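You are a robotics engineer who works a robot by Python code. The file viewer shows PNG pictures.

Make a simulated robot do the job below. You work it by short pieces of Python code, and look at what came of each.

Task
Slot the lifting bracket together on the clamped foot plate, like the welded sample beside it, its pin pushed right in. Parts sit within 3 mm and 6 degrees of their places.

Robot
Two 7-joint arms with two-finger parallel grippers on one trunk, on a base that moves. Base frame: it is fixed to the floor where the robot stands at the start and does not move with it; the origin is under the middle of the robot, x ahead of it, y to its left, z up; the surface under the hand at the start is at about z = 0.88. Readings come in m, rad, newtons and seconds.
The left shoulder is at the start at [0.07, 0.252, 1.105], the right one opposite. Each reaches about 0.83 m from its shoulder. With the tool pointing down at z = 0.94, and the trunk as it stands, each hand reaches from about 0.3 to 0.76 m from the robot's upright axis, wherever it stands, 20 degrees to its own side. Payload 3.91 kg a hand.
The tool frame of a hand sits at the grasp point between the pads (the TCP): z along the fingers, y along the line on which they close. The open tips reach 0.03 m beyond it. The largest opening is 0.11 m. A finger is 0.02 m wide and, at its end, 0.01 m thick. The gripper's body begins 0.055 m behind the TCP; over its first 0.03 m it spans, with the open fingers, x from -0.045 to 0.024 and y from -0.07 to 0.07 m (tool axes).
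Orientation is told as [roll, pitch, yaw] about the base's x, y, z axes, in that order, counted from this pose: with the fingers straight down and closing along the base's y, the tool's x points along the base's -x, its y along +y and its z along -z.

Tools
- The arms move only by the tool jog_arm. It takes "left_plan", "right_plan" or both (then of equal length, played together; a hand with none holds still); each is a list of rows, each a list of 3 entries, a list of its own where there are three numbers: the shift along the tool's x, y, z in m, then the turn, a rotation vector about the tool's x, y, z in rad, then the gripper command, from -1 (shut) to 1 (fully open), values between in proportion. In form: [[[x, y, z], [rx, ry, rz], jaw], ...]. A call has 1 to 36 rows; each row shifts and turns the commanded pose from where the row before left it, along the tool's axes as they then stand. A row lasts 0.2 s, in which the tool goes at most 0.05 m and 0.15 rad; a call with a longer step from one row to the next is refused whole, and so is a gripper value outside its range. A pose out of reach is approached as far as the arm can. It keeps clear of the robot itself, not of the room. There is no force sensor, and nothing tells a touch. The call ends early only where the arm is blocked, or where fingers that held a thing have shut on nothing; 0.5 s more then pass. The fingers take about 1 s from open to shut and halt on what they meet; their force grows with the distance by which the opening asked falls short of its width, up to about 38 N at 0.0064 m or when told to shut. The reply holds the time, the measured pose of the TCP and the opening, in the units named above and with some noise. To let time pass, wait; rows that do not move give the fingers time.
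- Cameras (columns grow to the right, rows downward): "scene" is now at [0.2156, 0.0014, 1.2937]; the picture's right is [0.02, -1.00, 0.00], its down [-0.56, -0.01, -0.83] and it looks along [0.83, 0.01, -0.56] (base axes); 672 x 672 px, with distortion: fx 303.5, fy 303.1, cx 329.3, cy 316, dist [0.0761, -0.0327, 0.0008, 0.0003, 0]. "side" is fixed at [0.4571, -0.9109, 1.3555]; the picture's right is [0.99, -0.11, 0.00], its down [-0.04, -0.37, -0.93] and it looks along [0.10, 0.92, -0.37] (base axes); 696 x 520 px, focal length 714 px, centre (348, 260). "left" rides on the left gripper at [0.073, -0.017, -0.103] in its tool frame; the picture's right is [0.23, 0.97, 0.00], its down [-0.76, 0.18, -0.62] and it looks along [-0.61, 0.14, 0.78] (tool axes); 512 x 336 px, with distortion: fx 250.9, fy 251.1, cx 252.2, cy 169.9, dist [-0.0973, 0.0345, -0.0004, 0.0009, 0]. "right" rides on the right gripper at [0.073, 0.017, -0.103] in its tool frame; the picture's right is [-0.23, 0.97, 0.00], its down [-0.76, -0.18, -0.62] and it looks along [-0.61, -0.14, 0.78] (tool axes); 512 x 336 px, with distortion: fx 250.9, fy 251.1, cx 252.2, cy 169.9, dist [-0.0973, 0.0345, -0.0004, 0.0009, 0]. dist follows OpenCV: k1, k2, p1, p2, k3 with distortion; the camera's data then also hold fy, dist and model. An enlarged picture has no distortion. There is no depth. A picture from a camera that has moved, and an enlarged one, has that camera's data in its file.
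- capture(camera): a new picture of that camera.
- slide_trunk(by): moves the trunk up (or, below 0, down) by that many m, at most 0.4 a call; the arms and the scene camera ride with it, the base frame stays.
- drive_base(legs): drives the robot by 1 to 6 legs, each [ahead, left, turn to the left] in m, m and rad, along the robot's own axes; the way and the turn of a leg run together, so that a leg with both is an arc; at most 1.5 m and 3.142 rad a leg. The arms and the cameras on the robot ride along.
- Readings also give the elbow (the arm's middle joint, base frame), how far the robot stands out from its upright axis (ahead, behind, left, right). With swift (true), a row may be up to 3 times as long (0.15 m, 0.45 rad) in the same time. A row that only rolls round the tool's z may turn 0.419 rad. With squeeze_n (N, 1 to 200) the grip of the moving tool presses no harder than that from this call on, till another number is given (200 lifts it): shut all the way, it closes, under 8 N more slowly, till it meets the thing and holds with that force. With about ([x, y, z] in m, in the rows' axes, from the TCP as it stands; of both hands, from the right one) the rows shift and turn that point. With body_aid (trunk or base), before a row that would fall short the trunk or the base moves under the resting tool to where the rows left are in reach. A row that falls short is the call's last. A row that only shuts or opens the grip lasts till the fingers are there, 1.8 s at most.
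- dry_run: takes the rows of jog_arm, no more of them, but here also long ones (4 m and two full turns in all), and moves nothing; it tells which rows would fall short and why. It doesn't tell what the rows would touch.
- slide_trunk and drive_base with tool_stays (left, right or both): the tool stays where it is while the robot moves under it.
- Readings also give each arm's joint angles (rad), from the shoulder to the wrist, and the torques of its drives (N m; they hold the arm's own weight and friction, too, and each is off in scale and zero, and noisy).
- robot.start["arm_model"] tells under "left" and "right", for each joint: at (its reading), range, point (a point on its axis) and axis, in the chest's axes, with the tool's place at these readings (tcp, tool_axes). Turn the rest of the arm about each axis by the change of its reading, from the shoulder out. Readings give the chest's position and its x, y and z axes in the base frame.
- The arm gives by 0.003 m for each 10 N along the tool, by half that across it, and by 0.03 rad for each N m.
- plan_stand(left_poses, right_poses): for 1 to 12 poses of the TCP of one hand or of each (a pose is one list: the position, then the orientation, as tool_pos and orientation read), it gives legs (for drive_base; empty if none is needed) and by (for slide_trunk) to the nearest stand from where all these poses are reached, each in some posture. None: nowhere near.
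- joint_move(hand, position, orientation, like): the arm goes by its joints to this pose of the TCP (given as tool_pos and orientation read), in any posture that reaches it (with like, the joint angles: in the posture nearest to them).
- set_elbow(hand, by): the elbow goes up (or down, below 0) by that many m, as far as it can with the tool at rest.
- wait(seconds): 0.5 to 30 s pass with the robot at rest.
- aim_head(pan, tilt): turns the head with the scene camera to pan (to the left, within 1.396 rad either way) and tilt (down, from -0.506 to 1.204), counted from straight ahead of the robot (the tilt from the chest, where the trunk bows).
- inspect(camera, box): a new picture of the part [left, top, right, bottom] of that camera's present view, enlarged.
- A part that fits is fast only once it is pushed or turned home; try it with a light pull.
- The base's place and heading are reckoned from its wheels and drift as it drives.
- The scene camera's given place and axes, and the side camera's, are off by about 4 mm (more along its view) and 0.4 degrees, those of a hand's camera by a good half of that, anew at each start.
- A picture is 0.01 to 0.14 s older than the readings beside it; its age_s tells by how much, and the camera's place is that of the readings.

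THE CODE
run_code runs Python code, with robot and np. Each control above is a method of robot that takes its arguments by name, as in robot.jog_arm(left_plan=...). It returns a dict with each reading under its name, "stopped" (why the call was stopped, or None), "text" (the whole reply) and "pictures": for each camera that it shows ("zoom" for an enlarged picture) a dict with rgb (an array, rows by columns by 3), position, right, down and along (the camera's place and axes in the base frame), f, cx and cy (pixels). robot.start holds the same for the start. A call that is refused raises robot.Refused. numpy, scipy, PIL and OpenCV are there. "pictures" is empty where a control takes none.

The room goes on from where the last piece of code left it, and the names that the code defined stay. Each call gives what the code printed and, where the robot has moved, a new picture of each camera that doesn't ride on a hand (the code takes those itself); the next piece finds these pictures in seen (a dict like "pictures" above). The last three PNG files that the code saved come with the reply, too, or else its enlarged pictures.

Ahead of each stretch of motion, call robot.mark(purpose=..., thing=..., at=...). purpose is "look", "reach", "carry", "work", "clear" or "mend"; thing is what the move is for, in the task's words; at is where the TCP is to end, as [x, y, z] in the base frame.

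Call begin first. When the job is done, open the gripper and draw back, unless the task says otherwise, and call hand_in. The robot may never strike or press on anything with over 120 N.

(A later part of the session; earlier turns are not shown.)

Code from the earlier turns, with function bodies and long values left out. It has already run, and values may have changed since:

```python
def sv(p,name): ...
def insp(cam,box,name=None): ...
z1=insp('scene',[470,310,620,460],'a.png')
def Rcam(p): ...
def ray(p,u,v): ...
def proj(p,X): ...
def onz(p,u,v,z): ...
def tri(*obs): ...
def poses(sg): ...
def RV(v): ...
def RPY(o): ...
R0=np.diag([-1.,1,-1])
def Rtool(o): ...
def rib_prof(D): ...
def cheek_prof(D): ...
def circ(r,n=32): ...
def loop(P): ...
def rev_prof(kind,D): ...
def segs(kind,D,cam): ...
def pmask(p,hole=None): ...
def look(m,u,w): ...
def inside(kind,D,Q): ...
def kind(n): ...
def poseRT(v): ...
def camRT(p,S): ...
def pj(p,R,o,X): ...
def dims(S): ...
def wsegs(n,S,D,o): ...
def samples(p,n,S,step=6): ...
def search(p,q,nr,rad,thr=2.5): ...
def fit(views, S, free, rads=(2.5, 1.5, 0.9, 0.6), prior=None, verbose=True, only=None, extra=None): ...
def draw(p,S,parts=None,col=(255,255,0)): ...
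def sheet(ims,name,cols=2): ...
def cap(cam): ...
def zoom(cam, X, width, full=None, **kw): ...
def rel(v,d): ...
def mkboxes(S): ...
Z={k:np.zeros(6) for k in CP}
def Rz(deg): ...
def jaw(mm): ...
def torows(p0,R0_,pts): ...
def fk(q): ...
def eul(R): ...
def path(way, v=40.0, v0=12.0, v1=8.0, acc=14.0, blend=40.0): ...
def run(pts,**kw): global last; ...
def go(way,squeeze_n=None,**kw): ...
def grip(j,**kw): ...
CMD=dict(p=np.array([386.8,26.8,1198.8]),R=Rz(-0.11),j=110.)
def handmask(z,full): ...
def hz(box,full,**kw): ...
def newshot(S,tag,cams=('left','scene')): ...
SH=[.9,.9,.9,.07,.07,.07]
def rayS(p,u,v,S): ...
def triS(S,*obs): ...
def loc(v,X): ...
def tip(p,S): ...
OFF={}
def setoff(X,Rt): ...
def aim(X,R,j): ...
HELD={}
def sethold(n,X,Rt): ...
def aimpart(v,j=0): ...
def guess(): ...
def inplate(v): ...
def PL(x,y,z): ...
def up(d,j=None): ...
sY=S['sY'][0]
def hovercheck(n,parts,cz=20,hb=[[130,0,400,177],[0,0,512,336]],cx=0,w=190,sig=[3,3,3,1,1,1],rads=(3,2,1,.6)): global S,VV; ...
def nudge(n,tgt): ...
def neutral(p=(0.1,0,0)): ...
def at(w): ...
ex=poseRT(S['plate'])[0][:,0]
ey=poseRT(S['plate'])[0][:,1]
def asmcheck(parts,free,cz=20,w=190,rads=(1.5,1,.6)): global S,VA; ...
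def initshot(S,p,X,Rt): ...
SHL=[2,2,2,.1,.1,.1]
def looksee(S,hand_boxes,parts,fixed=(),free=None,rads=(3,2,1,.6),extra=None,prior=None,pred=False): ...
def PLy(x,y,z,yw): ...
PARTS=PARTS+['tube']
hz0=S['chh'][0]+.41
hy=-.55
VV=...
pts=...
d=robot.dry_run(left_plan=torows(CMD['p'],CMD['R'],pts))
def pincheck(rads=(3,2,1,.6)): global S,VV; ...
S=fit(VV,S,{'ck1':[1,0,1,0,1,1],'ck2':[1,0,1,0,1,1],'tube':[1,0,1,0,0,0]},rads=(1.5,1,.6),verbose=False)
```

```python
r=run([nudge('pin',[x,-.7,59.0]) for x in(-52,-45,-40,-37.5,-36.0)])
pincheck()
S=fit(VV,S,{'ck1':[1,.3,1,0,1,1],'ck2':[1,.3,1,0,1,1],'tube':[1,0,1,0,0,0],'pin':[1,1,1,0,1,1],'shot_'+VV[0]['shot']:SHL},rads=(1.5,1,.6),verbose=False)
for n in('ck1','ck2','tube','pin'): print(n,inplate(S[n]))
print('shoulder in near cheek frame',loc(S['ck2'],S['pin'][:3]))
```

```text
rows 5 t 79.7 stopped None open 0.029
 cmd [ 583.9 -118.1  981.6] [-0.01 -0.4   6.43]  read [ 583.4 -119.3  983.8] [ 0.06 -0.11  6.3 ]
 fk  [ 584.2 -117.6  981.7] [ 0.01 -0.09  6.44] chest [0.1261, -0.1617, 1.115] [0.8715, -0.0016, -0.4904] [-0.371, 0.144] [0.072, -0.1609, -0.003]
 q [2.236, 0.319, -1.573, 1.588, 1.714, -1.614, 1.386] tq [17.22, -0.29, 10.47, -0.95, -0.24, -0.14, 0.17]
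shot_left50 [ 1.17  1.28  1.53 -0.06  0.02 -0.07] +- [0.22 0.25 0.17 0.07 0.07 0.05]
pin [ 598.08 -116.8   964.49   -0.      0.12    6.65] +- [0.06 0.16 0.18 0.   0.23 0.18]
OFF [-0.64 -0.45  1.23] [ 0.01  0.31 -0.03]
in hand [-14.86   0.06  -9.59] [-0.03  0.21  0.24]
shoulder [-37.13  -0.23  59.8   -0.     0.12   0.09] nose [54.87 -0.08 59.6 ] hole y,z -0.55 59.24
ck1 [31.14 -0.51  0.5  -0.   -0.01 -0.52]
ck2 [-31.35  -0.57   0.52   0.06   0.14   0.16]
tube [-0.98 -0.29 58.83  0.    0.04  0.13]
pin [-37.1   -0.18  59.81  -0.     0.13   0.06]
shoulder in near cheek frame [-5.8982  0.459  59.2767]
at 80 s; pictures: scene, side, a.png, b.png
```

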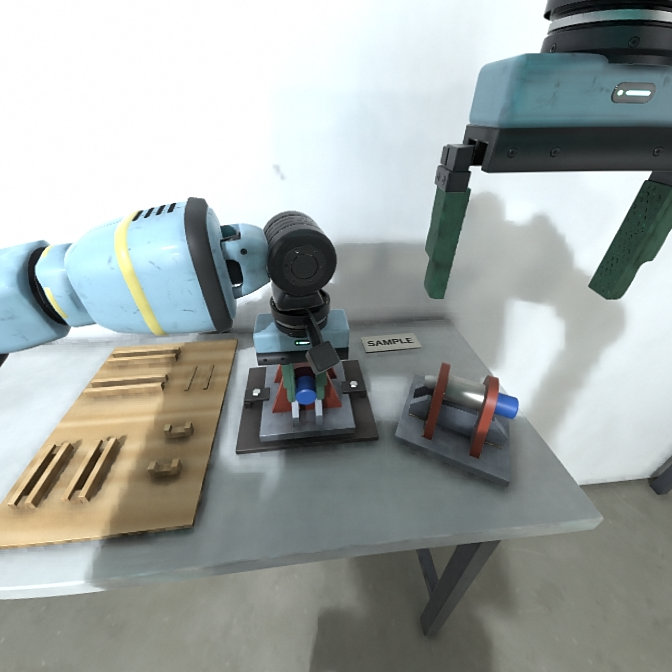

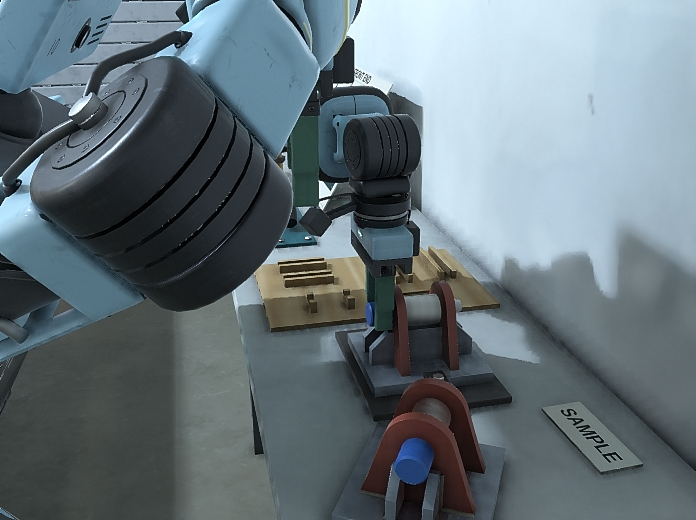

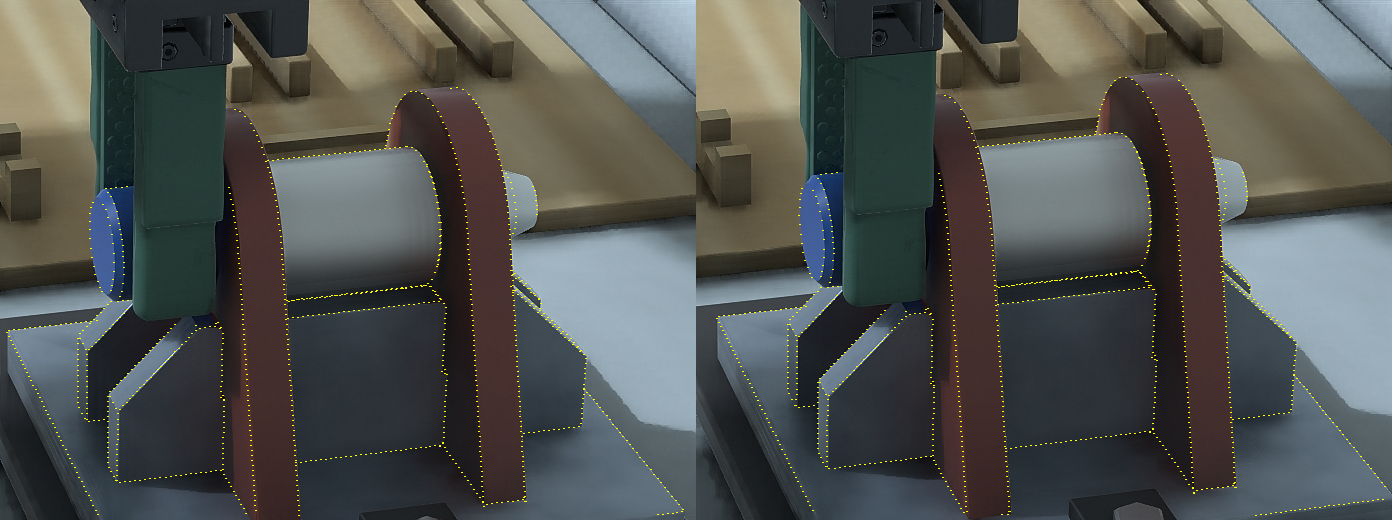

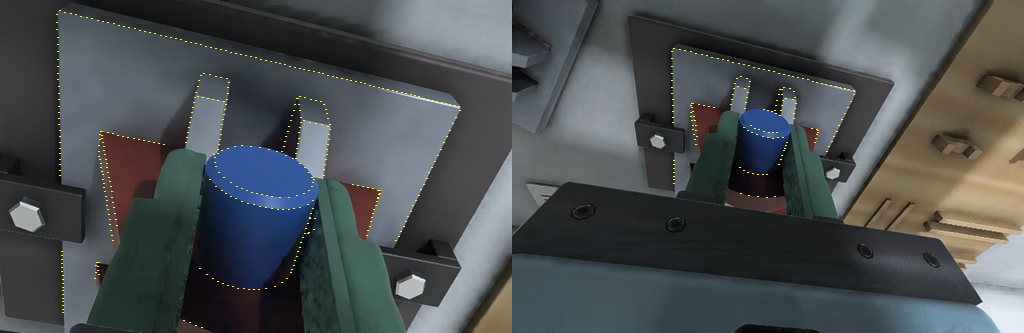

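```python
end=CMD['p']-ex*70+ey*90+[0,0,115]
robot.mark(purpose='clear',thing='pin',at=(end/1000).round(4).tolist())
grip(48)
r=go([(CMD['p']-ex*22+[0,0,62],CMD['R'],70),(end,CMD['R'],110)],blend=30)
asmcheck(PARTS+['pin'],['ribA','ribB','ck1','ck2','tube','pin'],cz=45,w=215,rads=(2,1.5,1,.6))
print('shoulder in near cheek frame',loc(S['ck2'],S['pin'][:3]))
sheet([p['rgb'] for p in VA],'a.png')
smp=insp('scene',[390,350,530,490]);smp['cam']='scene';smp['shot']=VA[1]['shot']
sv(smp,'b.png')
```

```text
rows 1 t 80.9 stopped None open 0.048
 cmd [ 583.9 -118.1  981.6] [-0.01 -0.4   6.43]  read [ 584.3 -117.7  982.5] [ 0.   -0.46  6.36]
 fk  [ 583.9 -116.9  981.6] [-0.1  -0.35  6.4 ] chest [0.1259, -0.1616, 1.115] [0.8716, -0.0016, -0.4902] [-0.371, 0.144] [0.072, -0.1608, -0.003]
 q [2.236, 0.323, -1.573, 1.595, 1.71, -1.611, 1.388] tq [14.86, -0.01, 8.49, -0.22, 0.11, 0.02, 0.18]
rows 8 t 83.0 stopped None open 0.1078
 cmd [ 504.1  -36.7 1096.6] [-0.01 -0.4   6.43]  read [ 504.2  -37.  1096.8] [ 0.   -0.46  6.36]
 fk  [ 504.7  -36.5 1097.1] [-0.07 -0.3   6.39] chest [0.1257, -0.1624, 1.1151] [0.8713, -0.0016, -0.4907] [-0.371, 0.144] [0.072, -0.1609, -0.003]
 q [2.419, 0.583, -1.408, 1.894, 1.95, -1.799, 1.491] tq [12.54, -1.08, 7.95, -1.53, 0.24, -0.12, 0.17]
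ribA [ 0.03 16.77  0.25 -0.34  0.09  0.14]
ribB [ -0.27 -17.15   0.47   0.43  -0.05   0.04]
ck1 [31.19 -0.47  0.41 -0.02 -0.06 -0.48]
ck2 [-31.16  -0.47   0.39   0.06  -0.14   0.06]
tube [-0.94 -0.31 58.77  0.    0.14  0.03]
pin [-38.04  -0.85  57.98  -0.     0.01   0.32]
shoulder in near cheek frame [-6.7378 -0.3038 57.6023]
at 83 s; pictures: scene, side, a.png, b.png
```

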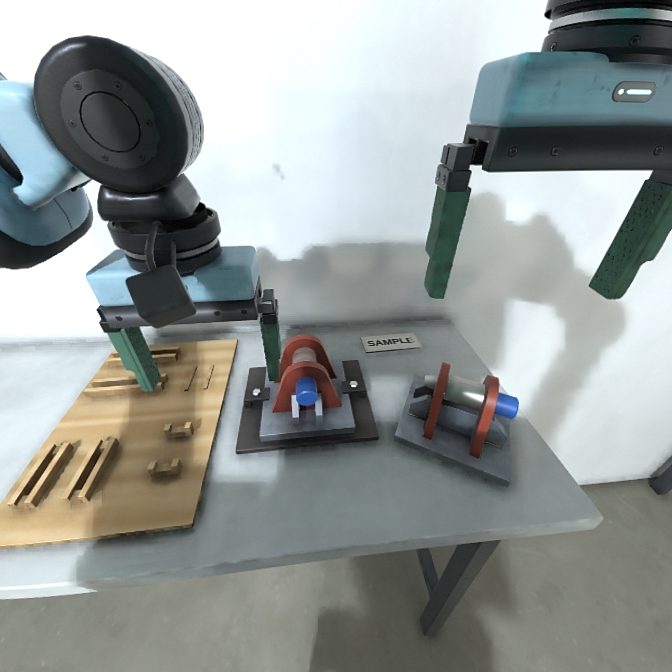

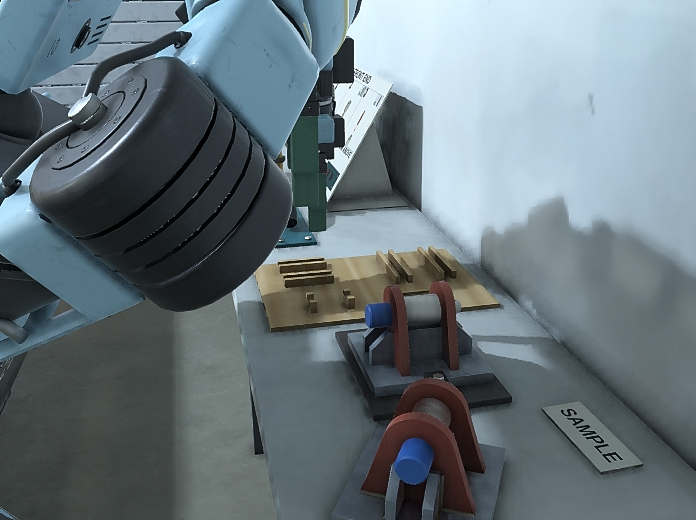

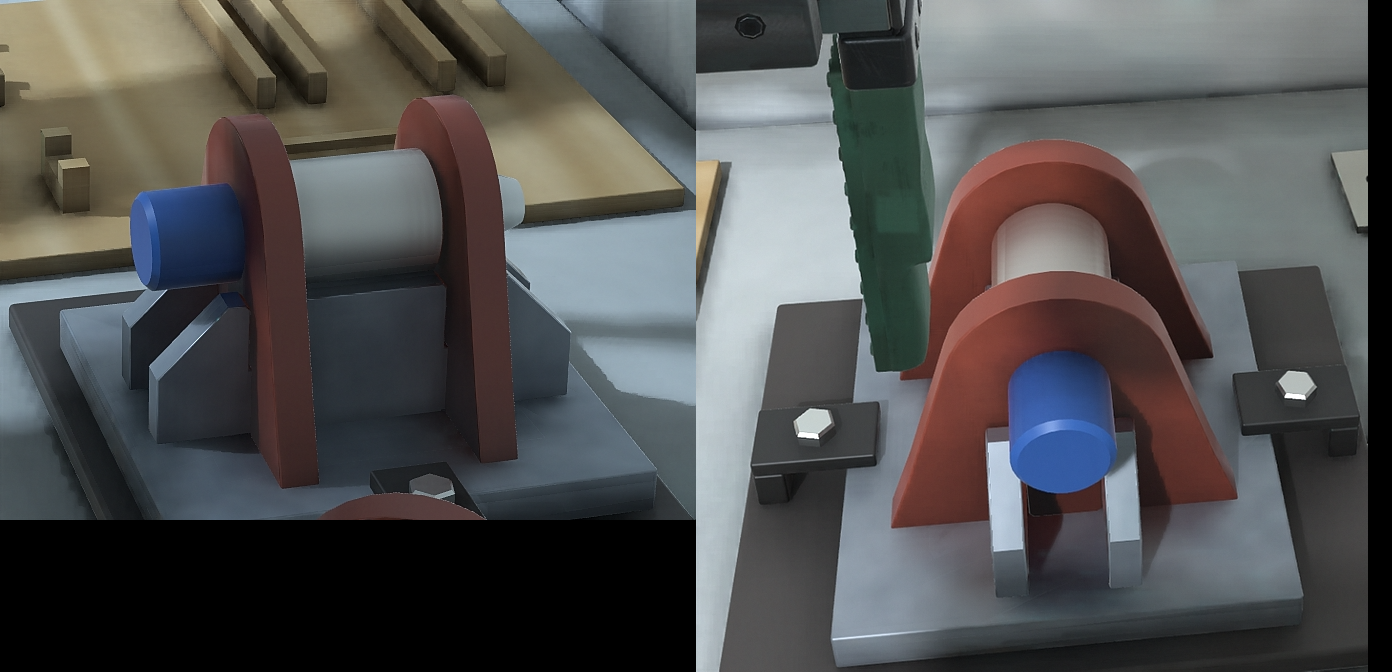

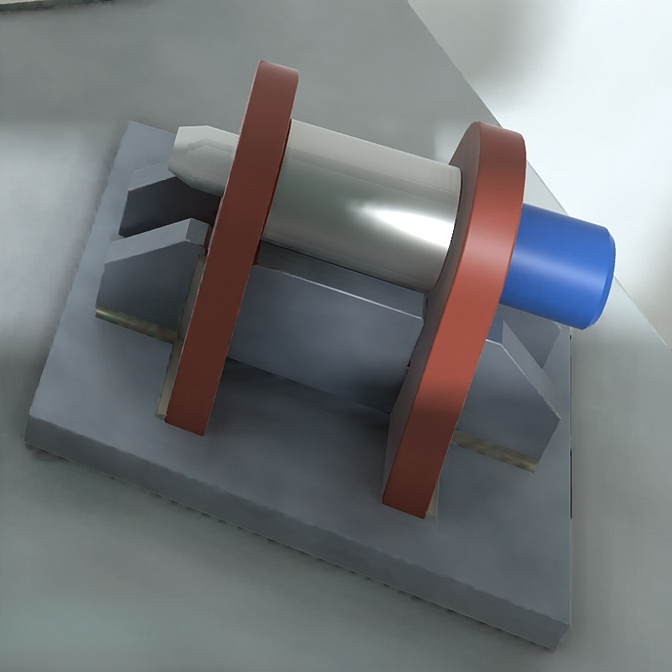

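```python
AP=PARTS+['pin'];tag=VA[1]['shot']
c1=zoom('side',PL(-20,0,58)[:3],60,parts=AP);c2=zoom('scene',PL(-40,0,58)[:3],60,parts=AP,shot=tag)
S=fit(VA+[c1,c2],S,{'pin':[1,1,1,0,1,1],'ck2':[1]*6,'shot_'+tag:SH},rads=(1,.6,.5),prior=Z,verbose=False)
print('pin',inplate(S['pin']),'in cheek',loc(S['ck2'],S['pin'][:3]))
# the sample
def onzS(p,u,v,z): o,d=rayS(p,u,v,S);return o+d*(z-o[2])/d[2]
zs=S['plate'][2]-10
A_,B_,C_=[onzS(smp,u,v,zs) for u,v in((29,414),(570,622),(130,121))]
d=A_-B_;print(np.linalg.norm(d),np.linalg.norm(C_-A_))
pv=np.r_[(B_+C_)/2,0,0,np.degrees(np.arctan2(d[1],d[0]))]
nom={'plate':[0,0,0],'ribA':[0,sY,.4],'ribB':[0,-sY,.4],'ck1':[31,0,.4],'ck2':[-31,0,.4],'tube':[0,0,59],'pin':[-37,0,59]}
SS=dict(S)
for n,o in nom.items(): SS[n+'@s']=rel(pv,o)
SP=[n+'@s' for n in nom];smp['parts']=SP
s2=insp('side',[320,370,520,520]);s2['cam']='side';s2['parts']=SP
z1.update(cam='scene',stand=0,shot='scene0',parts=SP)
def tie(S_): return np.concatenate([(S_[n+'@s']-rel(S_['plate@s'],o))/.02 for n,o in nom.items() if n!='plate'])
f_={n:[4,4,4,0,0,2] for n in SP}
SS=fit([smp,s2,z1],SS,f_,rads=(4,3,2,1),extra=tie,verbose=False)
SS=fit([smp,s2,z1],SS,f_,rads=(1.5,1,.6),verbose=False)
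for n in list(nom)[1:]:
    s_=loc(SS['plate@s'],SS[n+'@s'][:3]);m_=inplate(S[n])[:3];print(n,'sample',s_.round(1),'built',m_.round(1),'dist',np.linalg.norm(s_-m_).round(1))
sheet([c1['rgb'],draw(smp,SS)],'a.png')
```

```text
pin [-38.04  -0.85  57.98  -0.     0.01   0.33] in cheek [-6.7059 -0.2997 57.5892]
149.2250571934445 138.59746352516606
ribA sample [-0.1 17.   0.6] built [ 0.  16.8  0.2] dist 0.5
ribB sample [  0.2 -16.8   0.6] built [ -0.3 -17.2   0.5] dist 0.5
ck1 sample [30.9  0.1  0.8] built [31.2 -0.5  0.4] dist 0.8
ck2 sample [-30.9  -0.1   0.6] built [-31.2  -0.5   0.4] dist 0.5
tube sample [-0.1 -0.  59.1] built [-0.9 -0.3 58.8] dist 1.0
pin sample [-37.6  -0.1  58.8] built [-38.   -0.8  58. ] dist 1.2
at 83 s; pictures: a.png
```

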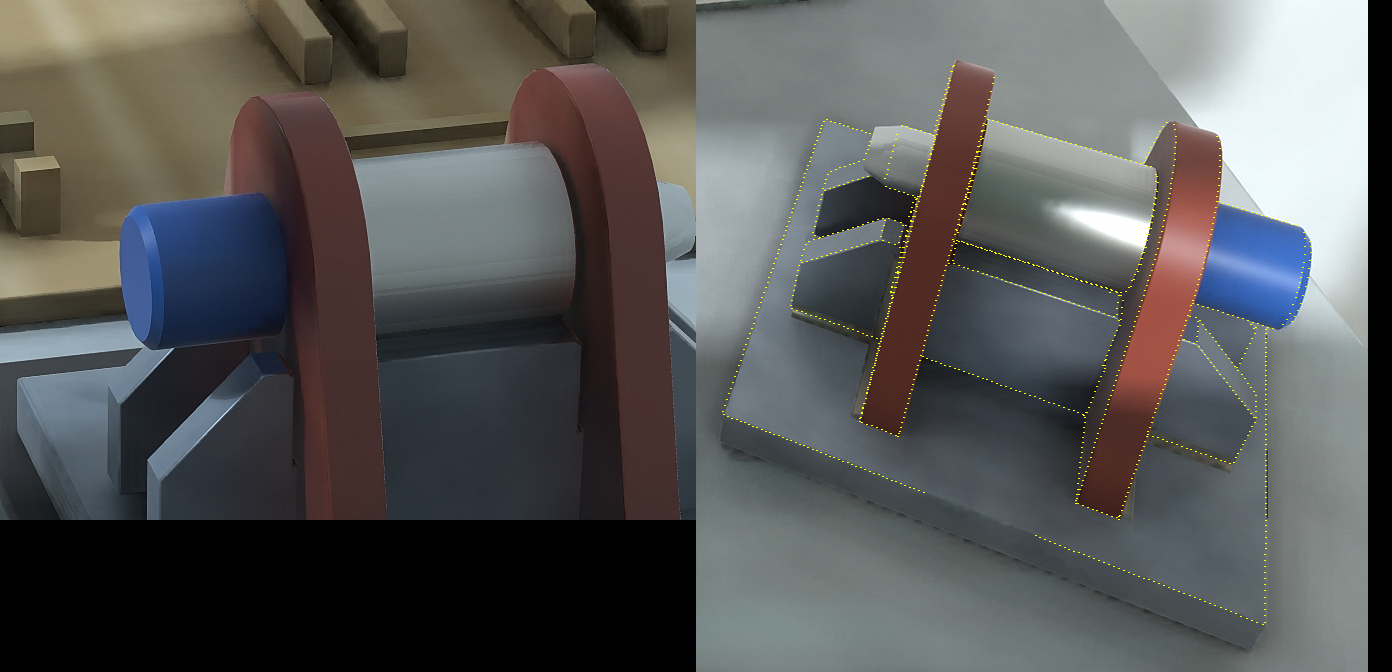

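Request:
hand_in()

```text
Handed in.
```

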